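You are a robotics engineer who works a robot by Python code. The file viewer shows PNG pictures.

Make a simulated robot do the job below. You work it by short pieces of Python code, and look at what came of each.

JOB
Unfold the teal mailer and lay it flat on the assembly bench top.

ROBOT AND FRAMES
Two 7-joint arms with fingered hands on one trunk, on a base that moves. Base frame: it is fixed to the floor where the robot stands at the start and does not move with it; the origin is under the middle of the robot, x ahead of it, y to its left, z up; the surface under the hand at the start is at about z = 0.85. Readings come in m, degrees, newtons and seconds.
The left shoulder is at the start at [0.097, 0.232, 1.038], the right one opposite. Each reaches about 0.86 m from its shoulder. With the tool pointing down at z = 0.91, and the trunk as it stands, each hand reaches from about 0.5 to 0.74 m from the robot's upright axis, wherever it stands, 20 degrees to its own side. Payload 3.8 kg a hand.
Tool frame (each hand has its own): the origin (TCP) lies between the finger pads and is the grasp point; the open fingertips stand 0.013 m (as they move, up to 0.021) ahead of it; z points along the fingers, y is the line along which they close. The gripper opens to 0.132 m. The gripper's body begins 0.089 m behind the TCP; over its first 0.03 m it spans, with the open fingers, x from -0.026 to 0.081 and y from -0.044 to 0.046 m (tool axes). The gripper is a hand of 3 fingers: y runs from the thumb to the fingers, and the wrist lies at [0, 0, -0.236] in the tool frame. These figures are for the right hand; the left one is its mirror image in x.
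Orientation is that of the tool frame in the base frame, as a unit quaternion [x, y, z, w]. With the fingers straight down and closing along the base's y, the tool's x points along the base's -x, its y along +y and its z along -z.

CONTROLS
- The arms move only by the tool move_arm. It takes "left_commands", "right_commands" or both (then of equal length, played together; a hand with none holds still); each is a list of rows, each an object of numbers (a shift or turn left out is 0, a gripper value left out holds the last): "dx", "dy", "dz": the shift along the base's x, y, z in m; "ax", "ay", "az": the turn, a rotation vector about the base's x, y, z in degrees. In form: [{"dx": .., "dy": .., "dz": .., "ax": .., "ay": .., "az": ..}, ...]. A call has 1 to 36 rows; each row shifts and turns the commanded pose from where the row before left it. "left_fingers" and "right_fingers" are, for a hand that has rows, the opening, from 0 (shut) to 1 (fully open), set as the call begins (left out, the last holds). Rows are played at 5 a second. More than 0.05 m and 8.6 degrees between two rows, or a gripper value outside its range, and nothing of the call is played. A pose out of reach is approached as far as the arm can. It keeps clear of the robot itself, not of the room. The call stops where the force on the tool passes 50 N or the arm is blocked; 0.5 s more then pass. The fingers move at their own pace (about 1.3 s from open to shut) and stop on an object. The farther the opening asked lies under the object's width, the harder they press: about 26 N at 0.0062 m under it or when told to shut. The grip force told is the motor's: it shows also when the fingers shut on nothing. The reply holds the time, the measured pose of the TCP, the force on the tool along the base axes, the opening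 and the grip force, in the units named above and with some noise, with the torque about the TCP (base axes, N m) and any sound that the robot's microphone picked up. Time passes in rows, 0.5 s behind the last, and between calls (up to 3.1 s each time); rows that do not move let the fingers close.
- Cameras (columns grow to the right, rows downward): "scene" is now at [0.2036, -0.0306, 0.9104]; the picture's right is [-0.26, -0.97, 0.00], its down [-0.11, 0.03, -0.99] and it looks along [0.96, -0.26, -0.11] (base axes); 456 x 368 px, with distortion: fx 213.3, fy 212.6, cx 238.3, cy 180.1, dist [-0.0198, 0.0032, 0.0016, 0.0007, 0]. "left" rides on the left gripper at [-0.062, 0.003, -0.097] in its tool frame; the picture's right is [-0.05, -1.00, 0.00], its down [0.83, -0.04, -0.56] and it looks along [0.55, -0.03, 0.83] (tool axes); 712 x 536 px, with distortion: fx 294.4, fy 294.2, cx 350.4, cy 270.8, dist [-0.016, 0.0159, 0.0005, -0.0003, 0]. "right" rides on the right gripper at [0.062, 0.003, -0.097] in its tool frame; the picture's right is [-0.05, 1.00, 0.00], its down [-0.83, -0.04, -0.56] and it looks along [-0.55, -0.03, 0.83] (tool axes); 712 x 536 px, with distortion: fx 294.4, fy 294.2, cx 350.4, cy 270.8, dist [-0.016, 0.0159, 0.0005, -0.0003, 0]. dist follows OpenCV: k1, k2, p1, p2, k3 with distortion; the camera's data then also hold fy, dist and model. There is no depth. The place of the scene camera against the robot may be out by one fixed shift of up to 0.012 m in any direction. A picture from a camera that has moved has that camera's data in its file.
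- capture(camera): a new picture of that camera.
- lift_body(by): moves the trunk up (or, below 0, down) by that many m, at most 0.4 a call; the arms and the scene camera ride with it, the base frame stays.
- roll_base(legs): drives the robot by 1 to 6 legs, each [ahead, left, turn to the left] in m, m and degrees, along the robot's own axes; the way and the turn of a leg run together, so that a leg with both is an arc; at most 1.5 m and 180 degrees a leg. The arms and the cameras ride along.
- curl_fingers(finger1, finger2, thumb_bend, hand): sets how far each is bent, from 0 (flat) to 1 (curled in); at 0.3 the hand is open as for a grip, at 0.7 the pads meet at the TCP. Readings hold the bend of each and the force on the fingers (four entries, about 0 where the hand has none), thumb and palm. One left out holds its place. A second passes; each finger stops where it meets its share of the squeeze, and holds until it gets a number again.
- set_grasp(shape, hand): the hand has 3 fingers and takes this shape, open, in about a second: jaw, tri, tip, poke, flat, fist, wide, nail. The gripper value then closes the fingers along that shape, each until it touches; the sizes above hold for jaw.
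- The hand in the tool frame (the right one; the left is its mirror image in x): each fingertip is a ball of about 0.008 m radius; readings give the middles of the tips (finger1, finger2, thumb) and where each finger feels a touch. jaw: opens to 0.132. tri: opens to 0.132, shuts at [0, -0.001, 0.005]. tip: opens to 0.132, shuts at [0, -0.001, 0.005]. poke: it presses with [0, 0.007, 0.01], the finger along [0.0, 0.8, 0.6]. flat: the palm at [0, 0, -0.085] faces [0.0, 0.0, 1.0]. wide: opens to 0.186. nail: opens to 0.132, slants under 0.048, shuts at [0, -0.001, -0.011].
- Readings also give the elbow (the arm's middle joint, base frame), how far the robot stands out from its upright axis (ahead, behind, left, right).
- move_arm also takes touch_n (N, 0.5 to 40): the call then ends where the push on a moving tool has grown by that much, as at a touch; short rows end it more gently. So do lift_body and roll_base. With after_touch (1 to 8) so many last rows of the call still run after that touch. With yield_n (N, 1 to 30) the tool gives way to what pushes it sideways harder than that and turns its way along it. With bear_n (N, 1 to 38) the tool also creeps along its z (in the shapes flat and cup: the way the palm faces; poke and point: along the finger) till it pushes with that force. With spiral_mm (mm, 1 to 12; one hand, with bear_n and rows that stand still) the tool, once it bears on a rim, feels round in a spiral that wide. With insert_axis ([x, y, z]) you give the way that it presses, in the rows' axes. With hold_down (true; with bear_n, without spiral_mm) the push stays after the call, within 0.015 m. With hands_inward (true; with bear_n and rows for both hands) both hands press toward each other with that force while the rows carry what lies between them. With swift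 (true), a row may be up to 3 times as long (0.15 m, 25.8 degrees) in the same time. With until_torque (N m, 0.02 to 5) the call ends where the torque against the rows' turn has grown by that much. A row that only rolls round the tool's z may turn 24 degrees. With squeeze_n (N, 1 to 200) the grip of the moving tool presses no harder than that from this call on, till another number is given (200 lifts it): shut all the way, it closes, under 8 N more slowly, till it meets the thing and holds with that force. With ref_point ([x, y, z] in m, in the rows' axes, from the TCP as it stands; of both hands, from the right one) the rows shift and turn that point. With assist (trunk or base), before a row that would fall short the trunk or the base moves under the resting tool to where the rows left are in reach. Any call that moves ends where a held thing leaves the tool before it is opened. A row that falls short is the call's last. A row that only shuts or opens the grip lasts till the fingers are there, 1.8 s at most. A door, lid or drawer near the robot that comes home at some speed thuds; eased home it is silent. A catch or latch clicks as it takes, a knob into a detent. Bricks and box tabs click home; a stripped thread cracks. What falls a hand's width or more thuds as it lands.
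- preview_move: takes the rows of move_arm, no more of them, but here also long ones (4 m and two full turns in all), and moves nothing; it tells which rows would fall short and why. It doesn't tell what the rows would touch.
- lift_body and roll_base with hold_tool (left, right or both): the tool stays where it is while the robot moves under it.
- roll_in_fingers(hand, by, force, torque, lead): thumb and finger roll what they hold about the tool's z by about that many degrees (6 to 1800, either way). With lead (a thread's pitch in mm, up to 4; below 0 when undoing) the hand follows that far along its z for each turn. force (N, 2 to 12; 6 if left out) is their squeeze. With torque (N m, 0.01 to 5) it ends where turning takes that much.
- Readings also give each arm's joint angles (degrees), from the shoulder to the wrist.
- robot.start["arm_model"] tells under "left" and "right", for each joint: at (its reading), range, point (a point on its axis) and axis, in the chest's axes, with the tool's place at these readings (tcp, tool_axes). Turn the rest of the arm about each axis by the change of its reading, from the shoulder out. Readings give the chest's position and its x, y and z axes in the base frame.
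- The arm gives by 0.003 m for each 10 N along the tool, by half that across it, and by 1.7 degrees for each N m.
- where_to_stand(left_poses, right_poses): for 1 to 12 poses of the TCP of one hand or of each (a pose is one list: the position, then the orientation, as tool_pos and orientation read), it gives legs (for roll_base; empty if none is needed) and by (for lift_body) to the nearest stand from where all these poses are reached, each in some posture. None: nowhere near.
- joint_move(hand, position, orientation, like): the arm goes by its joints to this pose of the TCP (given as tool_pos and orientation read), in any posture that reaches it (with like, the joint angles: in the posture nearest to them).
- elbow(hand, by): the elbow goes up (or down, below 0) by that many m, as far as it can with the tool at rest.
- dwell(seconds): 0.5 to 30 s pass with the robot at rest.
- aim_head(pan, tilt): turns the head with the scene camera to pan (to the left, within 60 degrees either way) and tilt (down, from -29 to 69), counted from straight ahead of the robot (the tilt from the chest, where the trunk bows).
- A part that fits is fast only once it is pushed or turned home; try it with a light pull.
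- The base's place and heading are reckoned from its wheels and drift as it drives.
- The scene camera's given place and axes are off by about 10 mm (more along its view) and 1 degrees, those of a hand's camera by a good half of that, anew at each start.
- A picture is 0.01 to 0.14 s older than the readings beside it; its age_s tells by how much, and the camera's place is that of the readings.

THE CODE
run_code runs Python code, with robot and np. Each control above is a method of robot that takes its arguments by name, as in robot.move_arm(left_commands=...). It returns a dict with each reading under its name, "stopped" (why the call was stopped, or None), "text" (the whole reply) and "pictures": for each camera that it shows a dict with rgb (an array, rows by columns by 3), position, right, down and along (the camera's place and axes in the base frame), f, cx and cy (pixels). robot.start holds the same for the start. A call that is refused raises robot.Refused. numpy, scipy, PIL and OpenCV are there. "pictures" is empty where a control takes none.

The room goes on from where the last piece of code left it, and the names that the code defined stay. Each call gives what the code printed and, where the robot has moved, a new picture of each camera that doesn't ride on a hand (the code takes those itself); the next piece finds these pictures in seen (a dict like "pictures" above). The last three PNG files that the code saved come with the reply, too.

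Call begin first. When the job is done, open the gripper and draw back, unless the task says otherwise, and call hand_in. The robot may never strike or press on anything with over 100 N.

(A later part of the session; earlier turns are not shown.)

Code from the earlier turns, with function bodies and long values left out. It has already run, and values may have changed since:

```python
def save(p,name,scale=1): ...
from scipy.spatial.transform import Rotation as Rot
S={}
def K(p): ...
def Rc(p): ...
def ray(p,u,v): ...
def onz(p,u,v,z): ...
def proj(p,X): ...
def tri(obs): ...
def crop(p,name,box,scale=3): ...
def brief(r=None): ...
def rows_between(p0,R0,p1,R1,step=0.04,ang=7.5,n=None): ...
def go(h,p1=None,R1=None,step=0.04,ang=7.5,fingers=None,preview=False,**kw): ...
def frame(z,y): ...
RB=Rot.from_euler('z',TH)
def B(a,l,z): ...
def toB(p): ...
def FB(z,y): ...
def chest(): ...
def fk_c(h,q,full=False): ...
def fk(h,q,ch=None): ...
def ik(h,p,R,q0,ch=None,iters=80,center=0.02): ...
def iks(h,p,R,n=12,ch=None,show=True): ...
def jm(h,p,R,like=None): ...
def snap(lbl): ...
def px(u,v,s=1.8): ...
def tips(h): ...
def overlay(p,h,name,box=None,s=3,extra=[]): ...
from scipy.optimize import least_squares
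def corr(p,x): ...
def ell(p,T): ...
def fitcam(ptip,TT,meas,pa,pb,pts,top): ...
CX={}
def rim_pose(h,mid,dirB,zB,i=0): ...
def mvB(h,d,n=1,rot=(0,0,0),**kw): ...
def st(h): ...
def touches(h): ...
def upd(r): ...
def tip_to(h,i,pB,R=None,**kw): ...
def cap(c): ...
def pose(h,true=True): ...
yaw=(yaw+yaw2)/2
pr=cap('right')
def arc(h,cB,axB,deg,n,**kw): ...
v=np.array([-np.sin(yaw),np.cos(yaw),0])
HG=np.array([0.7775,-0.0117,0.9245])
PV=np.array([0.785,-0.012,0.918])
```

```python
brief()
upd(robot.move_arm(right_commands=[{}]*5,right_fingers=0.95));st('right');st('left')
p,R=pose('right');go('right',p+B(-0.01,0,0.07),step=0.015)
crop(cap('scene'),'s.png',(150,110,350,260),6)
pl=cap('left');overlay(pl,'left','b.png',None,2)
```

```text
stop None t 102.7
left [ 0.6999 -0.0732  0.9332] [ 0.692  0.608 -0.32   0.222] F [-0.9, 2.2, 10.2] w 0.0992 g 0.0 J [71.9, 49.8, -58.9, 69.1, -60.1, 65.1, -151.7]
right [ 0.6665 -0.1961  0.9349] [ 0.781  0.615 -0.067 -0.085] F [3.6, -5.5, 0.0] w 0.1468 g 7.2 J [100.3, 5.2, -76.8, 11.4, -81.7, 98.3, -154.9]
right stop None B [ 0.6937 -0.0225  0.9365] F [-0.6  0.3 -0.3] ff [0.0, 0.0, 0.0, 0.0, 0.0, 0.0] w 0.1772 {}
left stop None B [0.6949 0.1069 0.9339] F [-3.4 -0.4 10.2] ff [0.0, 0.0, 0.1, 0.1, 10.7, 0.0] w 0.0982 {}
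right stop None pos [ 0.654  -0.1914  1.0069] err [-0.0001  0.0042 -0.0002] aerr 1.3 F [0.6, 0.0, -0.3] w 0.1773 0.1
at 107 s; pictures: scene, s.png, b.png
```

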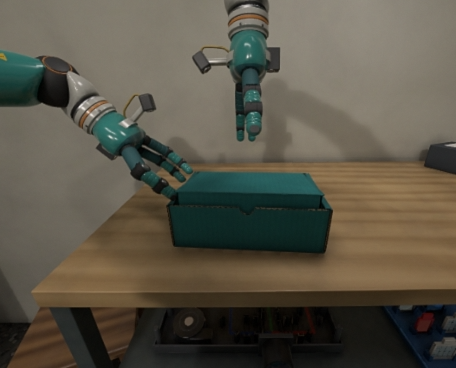

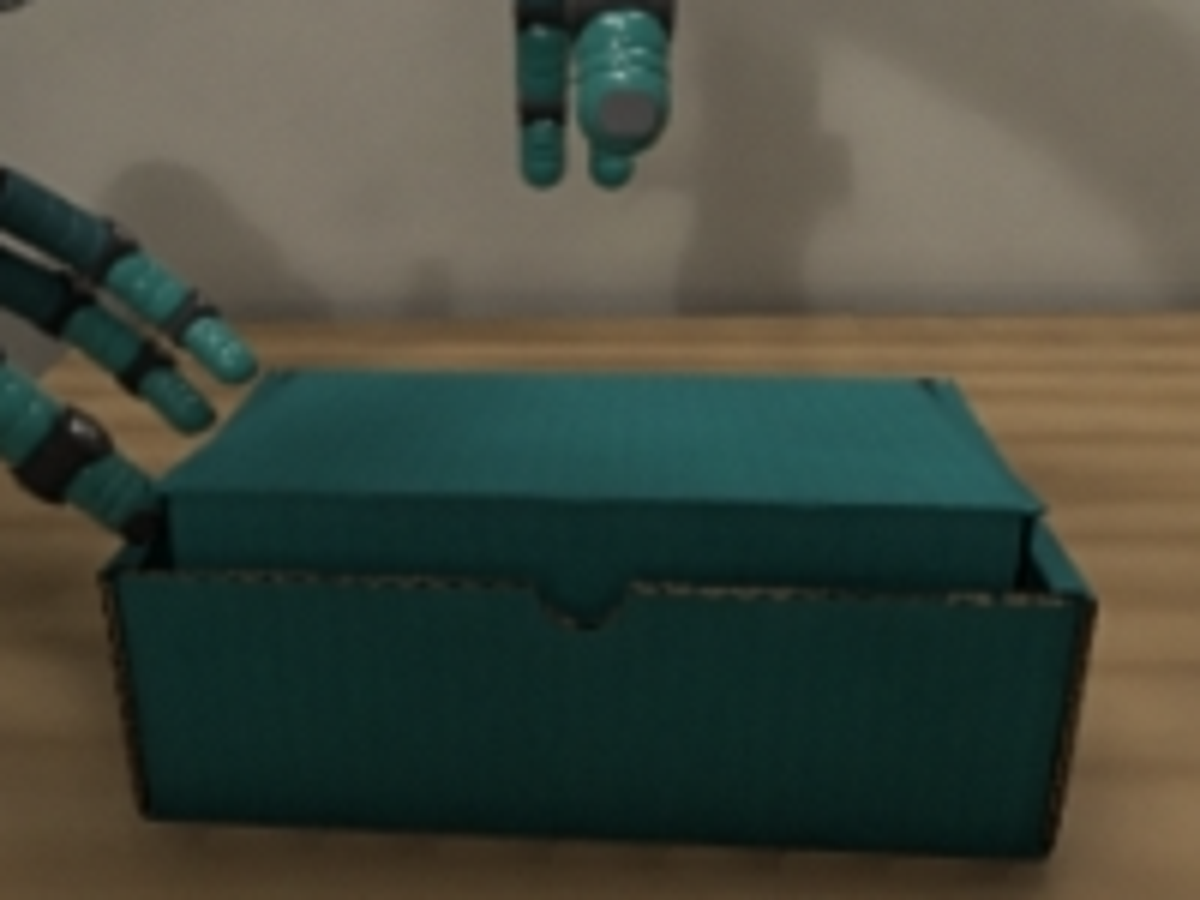

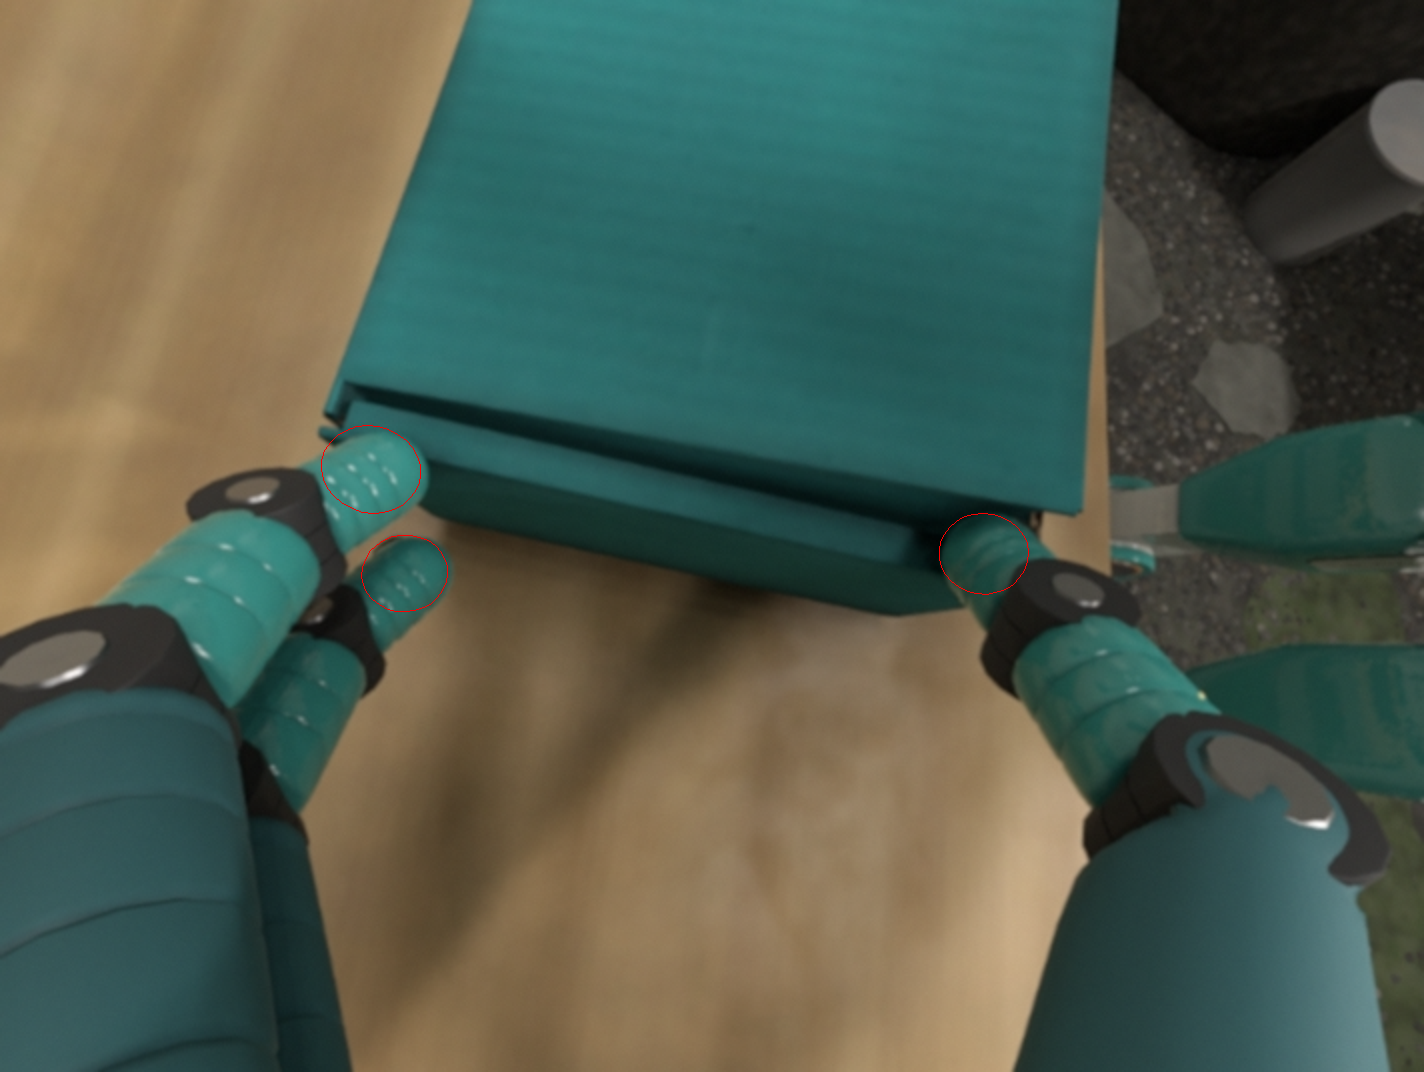

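```python
mvB('left',[0,0.004,0.012],n=4);mvB('left',[-0.03,0.05,0.06],n=4)
go('right',B(0.60,-0.04,1.04),FB([0,0,-1],[1,0,0]))
r=upd(robot.roll_base(legs=[[0.10,0,0]]));brief();print(S['robot x, y, heading'],toB([*S['robot x, y, heading'][:2],0]))
upd(robot.aim_head(pan=0,tilt=30))
pr=cap('right');overlay(pr,None,'a.png',None,2)
pl=cap('left');overlay(pl,None,'b.png',None,2)
```

```text
left stop None B [0.6966 0.1107 0.9407] F [ 0.1 -0.2  0. ] ff [0.1, 0.0, 0.0, 0.0, 0.1, 0.1] w 0.097 {}
left stop None B [0.6646 0.1618 0.9981] F [ 0.3 -0.3  0.2] ff [0.0, 0.0, 0.1, 0.0, 0.0, 0.0] w 0.0982 {}
right stop None pos [ 0.5696 -0.1918  1.0381] err [-0.0006 -0.0008 -0.0019] aerr 0.1 F [0.1, -0.2, -0.9] w 0.1773 0.1
stop None t 113.2
left [ 0.7804 -0.0393  0.9997] [ 0.695  0.607 -0.311  0.226] F [-0.8, -0.1, -1.4] w 0.0982 g 0.1 J [71.3, 62.8, -54.6, 81.5, -57.2, 68.5, -147.5]
right [ 0.6682 -0.2165  1.0395] [0.793 0.609 0.    0.   ] F [-0.5, 0.0, -0.5] w 0.1773 g 0.1 J [101.9, 40.4, -71.2, 88.2, -81.1, 94.4, -109.8]
[0.2239, -0.0557, -14.9] [0.2307 0.0029 0.    ]
at 114 s; pictures: scene, a.png, b.png
```

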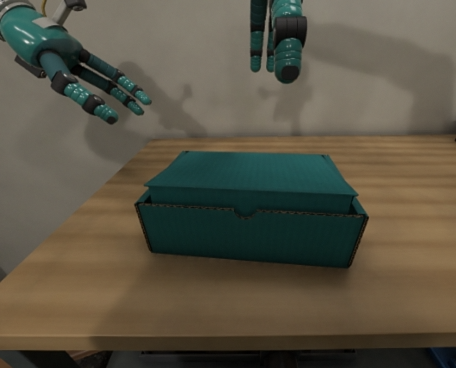

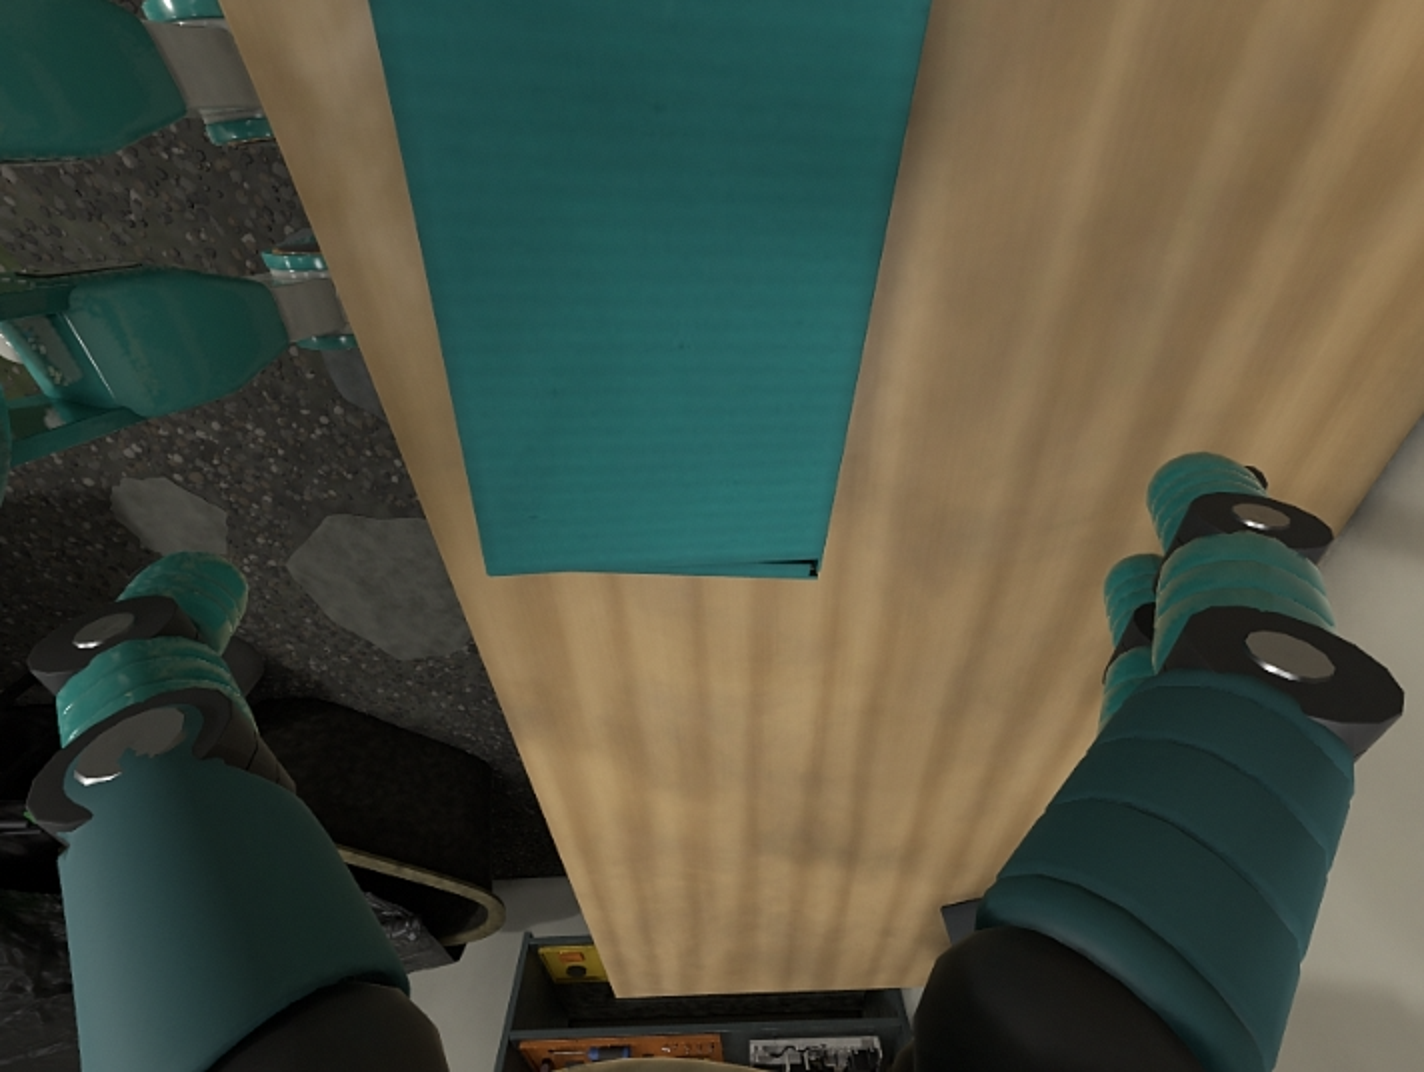

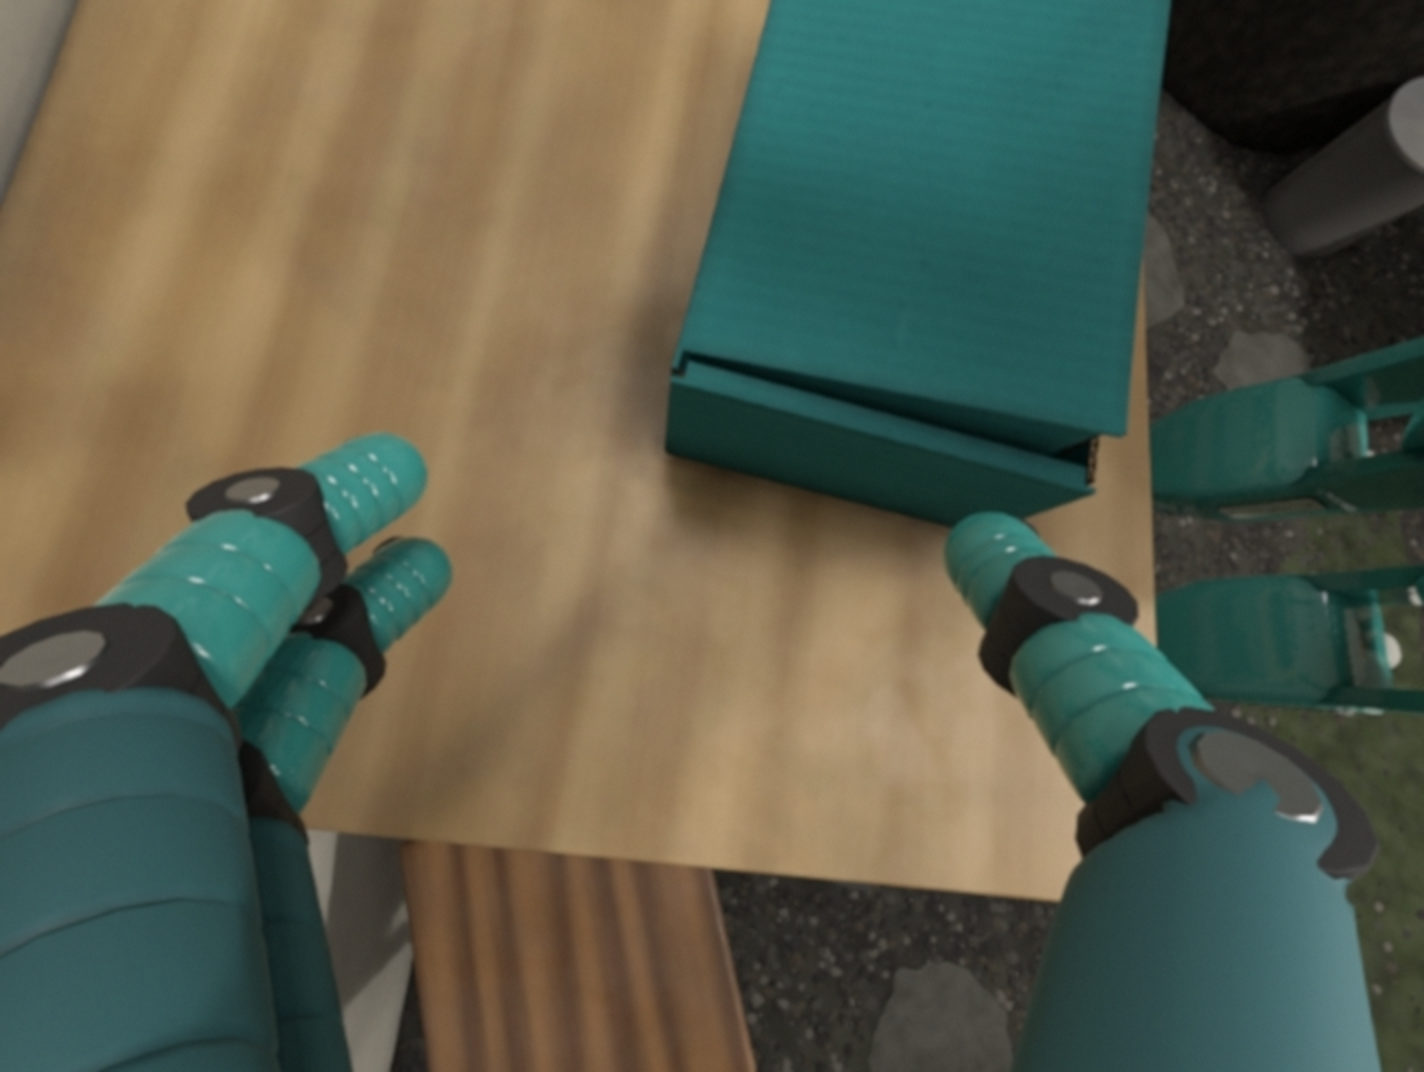

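```python
ZT=0.926
Q=dict(BR=toB(onz(pr,*px(818,578,2),ZT)),b0=toB(onz(pr,*px(932,0,2),ZT)),BL=toB(onz(pl,*px(669,382,2),ZT)),FL=toB(onz(pl,*px(1095,492,2),ZT)),b1=toB(onz(pl,*px(770,0,2),ZT)))
print(Q)
for z in(0.85,0.852,0.855):print(z,toB(onz(pl,*px(666,451,2),z)))
print('bench left',toB(onz(pl,*px(310,830,2),.852)),toB(onz(pl,*px(1058,901,2),.852)),'front',toB(onz(pl,*px(1155,600,2),.852)),toB(onz(pr,*px(221,0,2),.852)),toB(onz(pr,*px(616,997,2),.852)),'back',toB(onz(pl,*px(78,0,2),.852)),toB(onz(pl,*px(0,205,2),.852)),toB(onz(pr,*px(1423,415,2),.852)))
ps=cap('scene');crop(ps,'s.png',(120,130,380,280),5)
```

```text
{'BR': array([ 0.7531, -0.1427,  0.926 ]), 'b0': array([0.7718, 0.0572, 0.926 ]), 'BL': array([0.7782, 0.0893, 0.926 ]), 'FL': array([0.6273, 0.104 , 0.926 ]), 'b1': array([ 0.7619, -0.0795,  0.926 ])}
0.85 [0.7774 0.0857 0.85  ]
0.852 [0.7774 0.0865 0.852 ]
0.855 [0.7773 0.0876 0.855 ]
bench left [0.891  0.2613 0.852 ] [0.5871 0.2562 0.852 ] front [0.5395 0.122  0.852 ] [0.5325 0.0784 0.852 ] [ 0.551  -0.8787  0.852 ] back [ 1.0852 -0.0912  0.852 ] [1.0831 0.0216 0.852 ] [ 1.0695 -0.1078  0.852 ]
at 114 s; pictures: s.png
```

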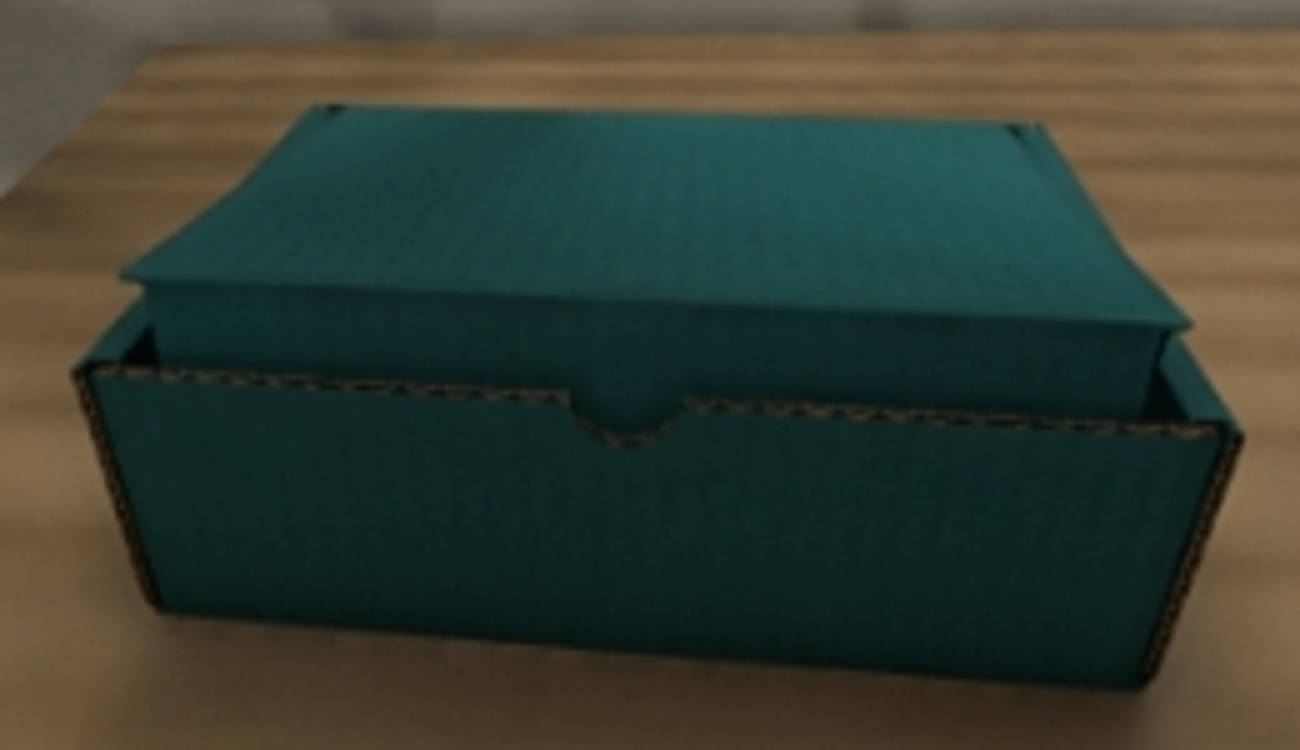

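```python
L,W,ZB=0.234,0.151,0.852
BX=dict(c=np.array([0.6903,-0.0194]),yaw=np.radians(-5.55))
def X(u,v,z):
    c,s=np.cos(BX['yaw']),np.sin(BX['yaw']);return np.array([BX['c'][0]+c*u-s*v,BX['c'][1]+s*u+c*v,z])
def XD(u,v,z): return X(u,v,z)-X(0,0,0)
def toX(pB):
    pB=np.array(pB);return Rot.from_euler('z',-BX['yaw']).apply(pB-X(0,0,0))
def FX(z,y): return RB*Rot.from_euler('z',BX['yaw'])*frame(z,y)
def cpx(u,v,box,s): return (u+.5)/s-.5+box[0],(v+.5)/s-.5+box[1]
bx=(120,130,380,280)
obs=[((-W/2,L/2,ZT),(74,372)),((-W/2,-L/2,ZT),(1245,436)),((W/2,L/2,ZT),(312,105)),((W/2,-L/2,ZT),(1043,124)),((-W/2,L/2,ZB),(157,611)),((-W/2,-L/2,ZB),(1147,687))]
def res(x):
    q=corr(ps,x);return np.r_[np.concatenate([proj(q,B(*X(*P)))[0]-cpx(*uv,bx,5) for P,uv in obs])/0.5,x[:3]/0.012,x[3:]/np.radians(1)]
s=least_squares(res,np.zeros(6),x_scale=0.01);print(s.x[:3],np.degrees(s.x[3:]),np.round(s.fun,1));CX['scene']=s.x
ps=cap('scene')
for uv in((120,275),(1194,325)):
    print([toX(toB(onz(ps,*cpx(*uv,bx,5),z))) for z in(0.945,0.95)])
for th in(10,20,30,36):
    R=FX([-np.sin(np.radians(th)),0,-np.cos(np.radians(th))],[1,0,0]);pv=B(*X(W/2+0.008,0,0.919));p=pv-R.apply([0,0.082,0])
    q,e,m=ik('right',p,R,S['right_joint angles']);print(th,np.round(q),e,m)
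```

```text
[ 0.0098 -0.007  -0.0129] [-0.0353 -0.8512  0.4441] [ 1.3 -0.2 -0.4 -0.6  0.5 -1.2 -0.9 -0.8 -0.9  1.1  0.2  1.3  0.8 -0.6
 -1.1 -0.  -0.9  0.4]
[array([-0.0666,  0.1072,  0.945 ]), array([-0.0745,  0.102 ,  0.95  ])]
[array([-0.0673, -0.1059,  0.945 ]), array([-0.0751, -0.1018,  0.95  ])]
10 [ 102.   33.  -89.   79.  -70.   80. -112.] 2.2940568515033197e-05 34.63798384441424
20 [ 102.   29.  -90.   65.  -60.   89. -121.] 4.2398846393085504e-05 26.47226480237282
30 [ 102.   22.  -92.   46.  -52.  100. -131.] 9.822507229408486e-05 15.285426683423893
36 [ 101.   14.  -92.   27.  -50.  110. -139.] 3.876517562010318e-05 4.725803288513887
at 114 s; pictures: none, as the robot has not moved
```

```python
t=np.radians(45)
p,R=rim_pose('left',X(0,0.1165,0.945),XD(1,0,0),XD(0,-np.sin(t),-np.cos(t)))
go('left',p+B(0,0.01,0.02),R,step=0.02);go('left',p,R,step=0.01);go('left',p,R,step=0.01)
print([toX(toB(t)) for t in tips('left')])
mvB('left',[0,0,-0.0095],n=6);mvB('left',[0,0,-0.005],n=5);upd(robot.dwell(seconds=.5));st('left');print([None if t is None else toX(t) for t in touches('left')])
pl=cap('left');overlay(pl,'left','b.png',(80,130,620,400),2.5)
upd(robot.move_arm(right_commands=[{}]*3,right_fingers=0.86));upd(robot.dwell(seconds=.5));print(S['right_fingertips'])
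th=9.3;R=FX([-np.sin(np.radians(th)),0,-np.cos(np.radians(th))],[1,0,0]);pv=B(*X(W/2+0.008,0,0.919));pc=pv-R.apply([0,0.0815,0.0015])
go('right',pc-R.apply([0,0,0.03]),R,step=0.02);go('right',pc,R,step=0.006);go('right',pc,R)
print([toX(toB(t)) for t in tips('right')],touches('right'))
pr=cap('right');overlay(pr,'right','a.png',(80,180,620,360),2.5)
```

```text
left stop None pos [ 0.7075 -0.0671  0.9629] err [ 0.0001  0.0003 -0.0009] aerr 0.4 F [0.7, 0.4, 0.0] w 0.0982 0.1
left stop None pos [ 0.7056 -0.0765  0.9446] err [0.0007 0.0006 0.0008] aerr 0.5 F [-0.3, 0.5, 0.6] w 0.0982 0.0
left stop None pos [ 0.7037 -0.0785  0.9449] err [-0.0012 -0.0014  0.0011] aerr 0.3 F [0.0, 0.4, -0.8] w 0.0982 0.0
[array([0.0579, 0.115 , 0.9462]), array([0.0542, 0.1323, 0.9287]), array([-0.0591,  0.1145,  0.9459])]
left stop None B [0.7006 0.1043 0.9341] F [-1.1 -0.2  1.1] ff [0.8, 0.0, 0.0, 0.0, 0.1, 0.0] w 0.0982 {}
left stop None B [0.7023 0.104  0.9337] F [ 0.2  1.  14.4] ff [8.2, 0.1, 0.0, 0.1, 5.9, 0.0] w 0.0988 {}
left stop None B [0.7022 0.1039 0.9336] F [-0.7  1.  13.6] ff [7.6, 0.0, 0.0, 0.1, 6.3, 0.0] w 0.0986 {}
[array([0.0613, 0.1144, 0.9261]), None, array([-0.066 ,  0.1114,  0.9258])]
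[[0.0115, 0.0876, -0.0027], [-0.0127, 0.0874, -0.0029], [0.0008, -0.0888, -0.005]]
right stop None pos [ 0.6696 -0.1955  0.962 ] err [-0.0009  0.0013 -0.0013] aerr 0.3 F [-0.6, -0.9, -0.4] w 0.1591 0.1
right stop None pos [ 0.6666 -0.1969  0.9331] err [ 0.0007 -0.0018 -0.0006] aerr 0.3 F [0.2, -0.6, 0.0] w 0.1591 0.0
right stop None pos [ 0.6674 -0.1936  0.935 ] err [0.0015 0.0014 0.0013] aerr 0.6 F [-1.1, -0.5, 0.9] w 0.1591 0.1
[array([0.0921, 0.0134, 0.9238]), array([ 0.0908, -0.0113,  0.9234]), array([-0.0826,  0.0031,  0.9544])] []
at 126 s; pictures: scene, b.png, a.png
```

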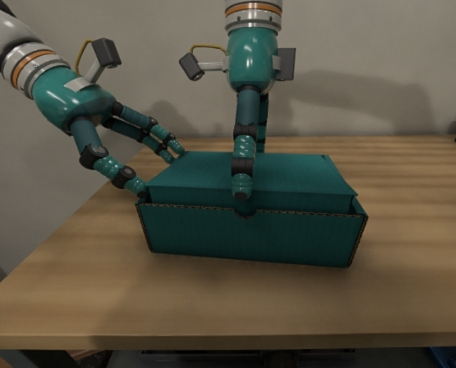

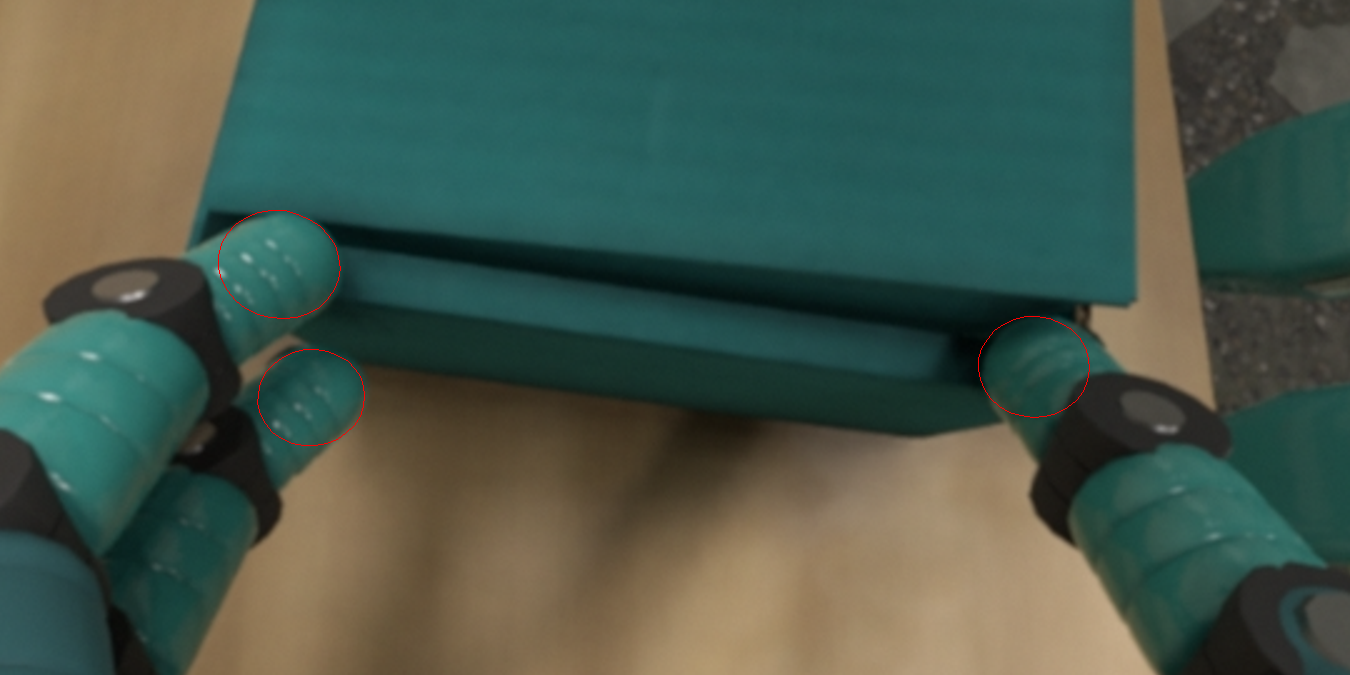

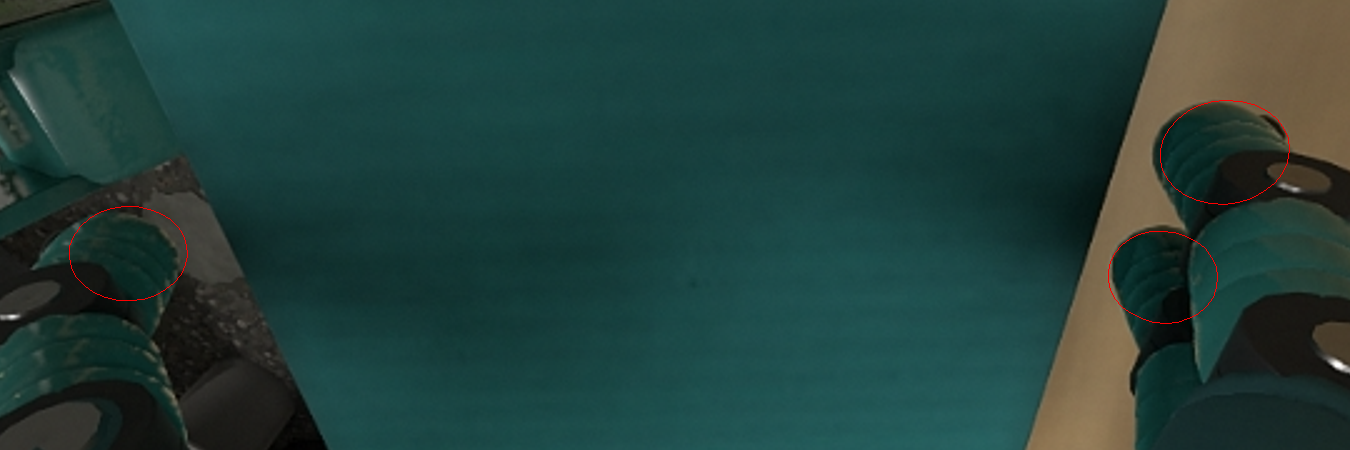

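```python
vv=XD(0,1,0)
arc('right',X(0.088,0,0.922),vv,-1.6,2);mvB('right',[-0.001,0,-0.001])
upd(robot.move_arm(right_commands=[{}]*5,right_fingers=0.0,squeeze_n=7));upd(robot.dwell(seconds=1));st('right')
def rep(h): print('  tips',np.round([toX(toB(t)) for t in tips(h)],4).tolist(),'touch',[None if t is None else np.round(toX(t),4).tolist() for t in touches(h)])
rep('right')
for k in range(2):
    T=tips('right');pv=toB((T[0]+T[1])/2)+[-0.003,0,0.003]
    arc('right',pv,vv,6,8);rep('right');print('  L',S['left_finger forces'])
crop(cap('scene'),'s.png',(100,80,400,280),4)
```

```text
right stop None B [ 0.6949 -0.0192  0.9315] F [-0.4  0.7 -0.5] ff [0.1, 0.0, 0.0, 0.1, 0.1, 0.0] w 0.1591 {}
right stop None B [ 0.6933 -0.0187  0.9299] F [-1.3 -0.2 -0.7] ff [0.0, 0.0, 0.1, 0.1, 0.1, 0.0] w 0.1591 {}
right stop None B [ 0.693  -0.0187  0.931 ] F [3.2 0.3 1. ] ff [3.6, 4.1, 0.0, 0.0, 5.2, 0.0] w 0.1468 {}
  tips [[0.0848, 0.0114, 0.9194], [0.0842, -0.0123, 0.9183], [-0.0762, 0.0011, 0.9405]] touch [[0.0773, 0.0109, 0.9252], [0.0788, -0.0124, 0.9247], [-0.0687, 0.0007, 0.9423]]
right stop None B [ 0.6964 -0.0199  0.9384] F [ 1.1  1.2 -2.2] ff [3.7, 3.8, 0.0, 0.1, 5.2, 0.0] w 0.1464 {}
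  tips [[0.0838, 0.0114, 0.9208], [0.0831, -0.0123, 0.9197], [-0.0742, 0.0011, 0.9581]] touch [[0.0768, 0.0108, 0.9243], [0.0769, -0.0128, 0.9231], [-0.0668, 0.0004, 0.9586]]
  L [7.2, 0.0, 0.0, 0.1, 5.2, 0.0]
right stop None B [ 0.6981 -0.0201  0.9452] F [ 0.3 -0.7 -0.3] ff [3.5, 3.7, 0.1, 0.1, 6.1, 0.0] w 0.1464 {}
  tips [[0.0854, 0.0116, 0.92], [0.0845, -0.0121, 0.9189], [-0.0681, 0.0015, 0.9729]] touch [[0.0791, 0.0105, 0.9206], [0.0797, -0.0121, 0.9204], [-0.0607, 0.0016, 0.9723]]
  L [6.1, 0.0, 0.0, 0.1, 6.7, 0.0]
at 134 s; pictures: scene, s.png
```

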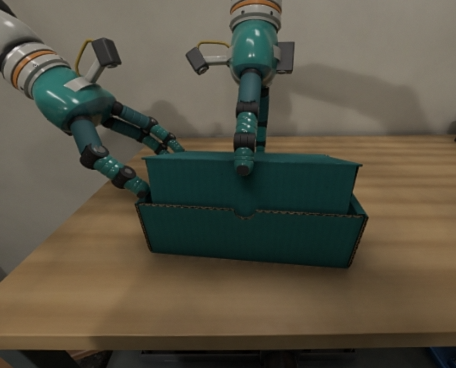

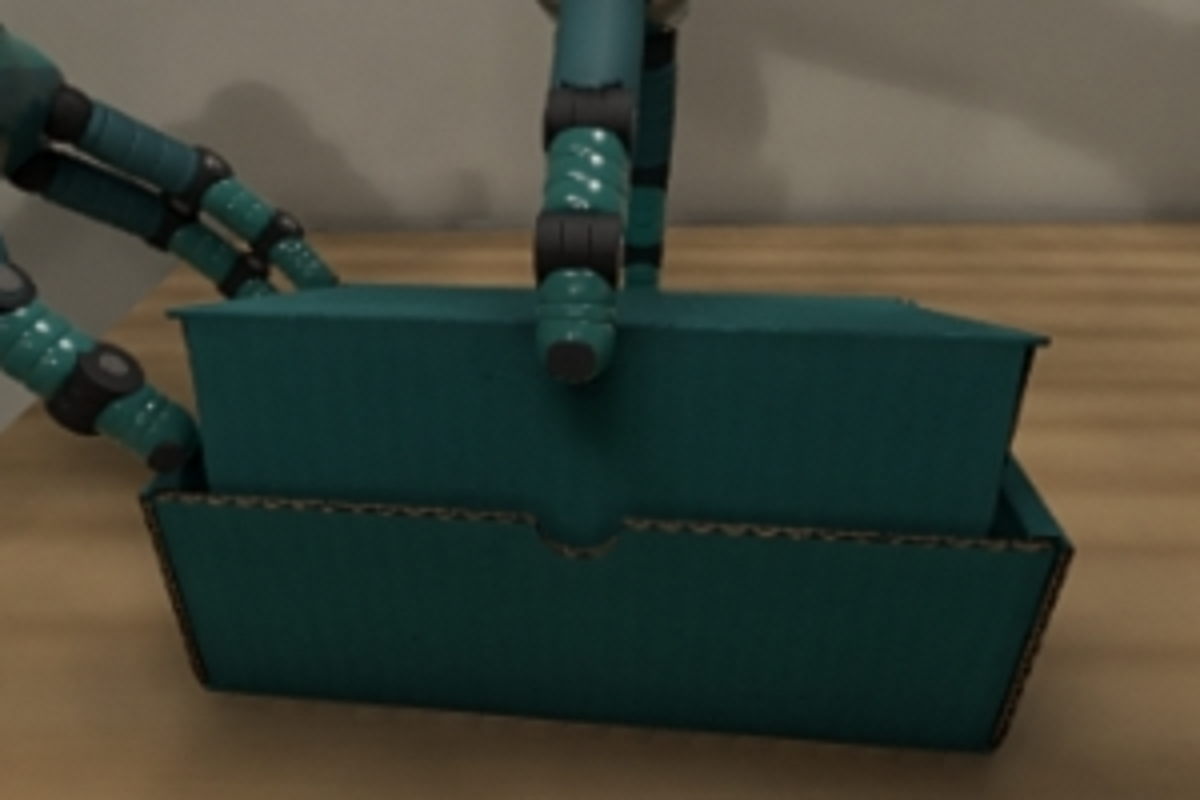

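```python
for k in range(2):
    T=tips('right');pv=toB((T[0]+T[1])/2)+[-0.002,0,0.002]
    arc('right',pv,vv,5.5,8);rep('right');print('  L',S['left_finger forces'],S['right_joint angles'])
crop(cap('scene'),'s.png',(100,60,400,280),4)
save(cap('left'),'b.png',1.6)
```

```text
right stop None B [ 0.7004 -0.0194  0.9526] F [ 1.6 -1.3 -2.3] ff [3.9, 3.9, 0.0, 0.1, 5.1, 0.1] w 0.1462 {}
  tips [[0.0844, 0.0121, 0.9186], [0.0852, -0.0119, 0.9186], [-0.0634, 0.0021, 0.9867]] touch [[0.0781, 0.0115, 0.9197], [0.0791, -0.0114, 0.9189], [-0.0564, 0.0016, 0.9861]]
  L [6.2, 0.1, 0.1, 0.0, 6.8, 0.1] [94.0, 24.5, -72.7, 55.7, -71.3, 102.1, -122.1]
right stop None B [ 0.705  -0.0207  0.9603] F [ 0.9 -0.7 -0.8] ff [3.7, 3.5, 0.1, 0.0, 6.0, 0.1] w 0.1469 {}
  tips [[0.0866, 0.0107, 0.9205], [0.086, -0.0136, 0.9187], [-0.0554, 0.0004, 1.0006]] touch [[0.0796, 0.0095, 0.9205], [0.0801, -0.0135, 0.9195], [-0.0496, -0.0001, 0.9978]]
  L [7.3, 0.0, 0.0, 0.0, 6.1, 0.1] [94.8, 20.2, -72.4, 44.3, -69.0, 107.5, -127.7]
at 138 s; pictures: scene, s.png, b.png
```

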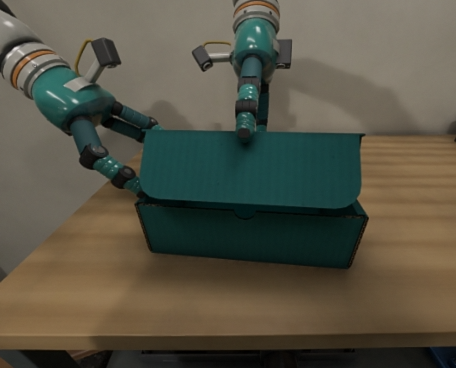

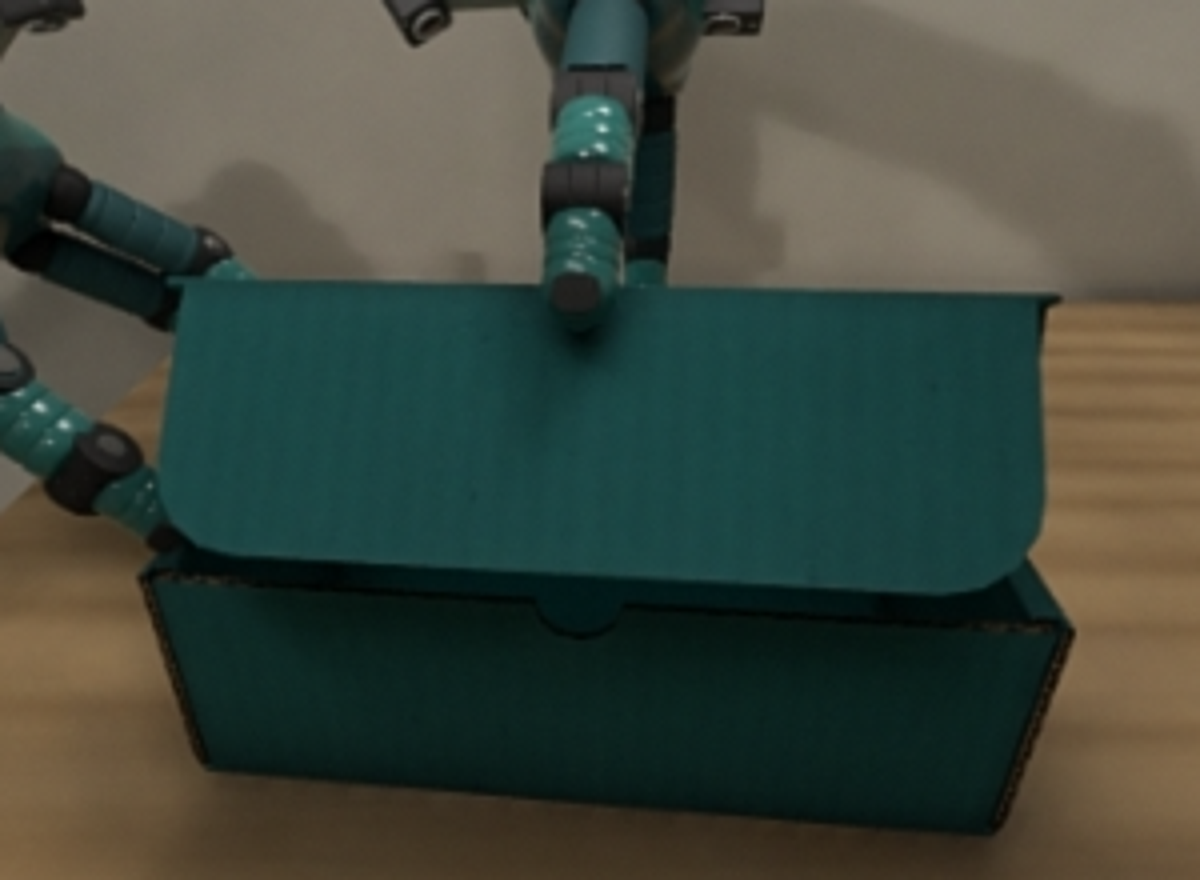

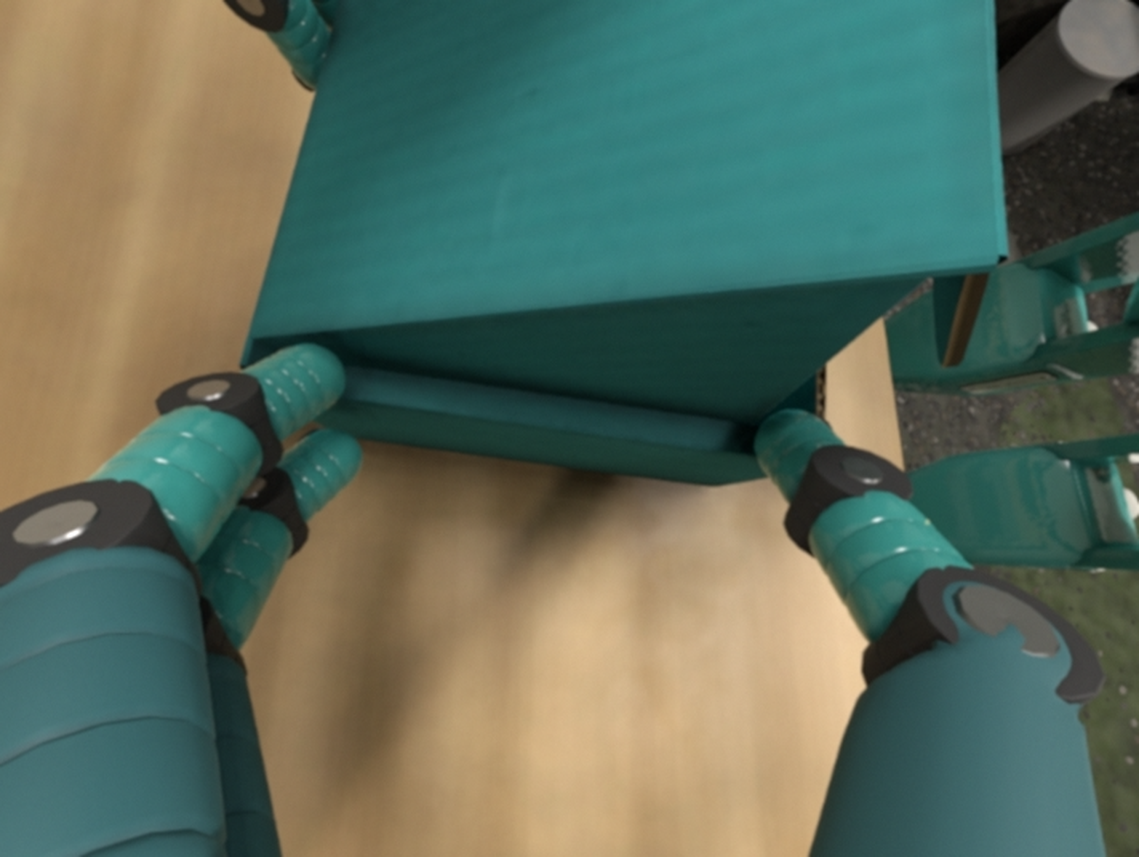

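```python
upd(robot.move_arm(right_commands=[{}]*5,right_fingers=0.97));st('right')
p,R=pose('right');go('right',p+B(0.0,0,0.035),Rot.from_rotvec(B(*vv)*np.radians(-3))*R,step=0.01)
p,R=pose('right');go('right',p+B(-0.02,-0.02,0.07),Rot.from_rotvec(B(*vv)*np.radians(-12))*R,step=0.02)
crop(cap('scene'),'s.png',(100,60,400,280),4)
save(cap('left'),'b.png',1.6)
```

```text
right stop None B [ 0.7051 -0.0206  0.9607] F [ 0.7  0.3 -0.1] ff [0.0, 0.0, 0.1, 0.0, 0.0, 0.0] w 0.1787 {}
right stop None pos [ 0.6754 -0.1987  0.9952] err [ 0.0003 -0.0006  0.0003] aerr 0.1 F [-0.3, 0.6, -0.1] w 0.1787 0.1
right stop None pos [ 0.6511 -0.2139  1.0641] err [ 0.0001 -0.0009 -0.001 ] aerr 0.2 F [0.5, -0.1, -1.2] w 0.1786 0.0
at 143 s; pictures: scene, s.png, b.png
```

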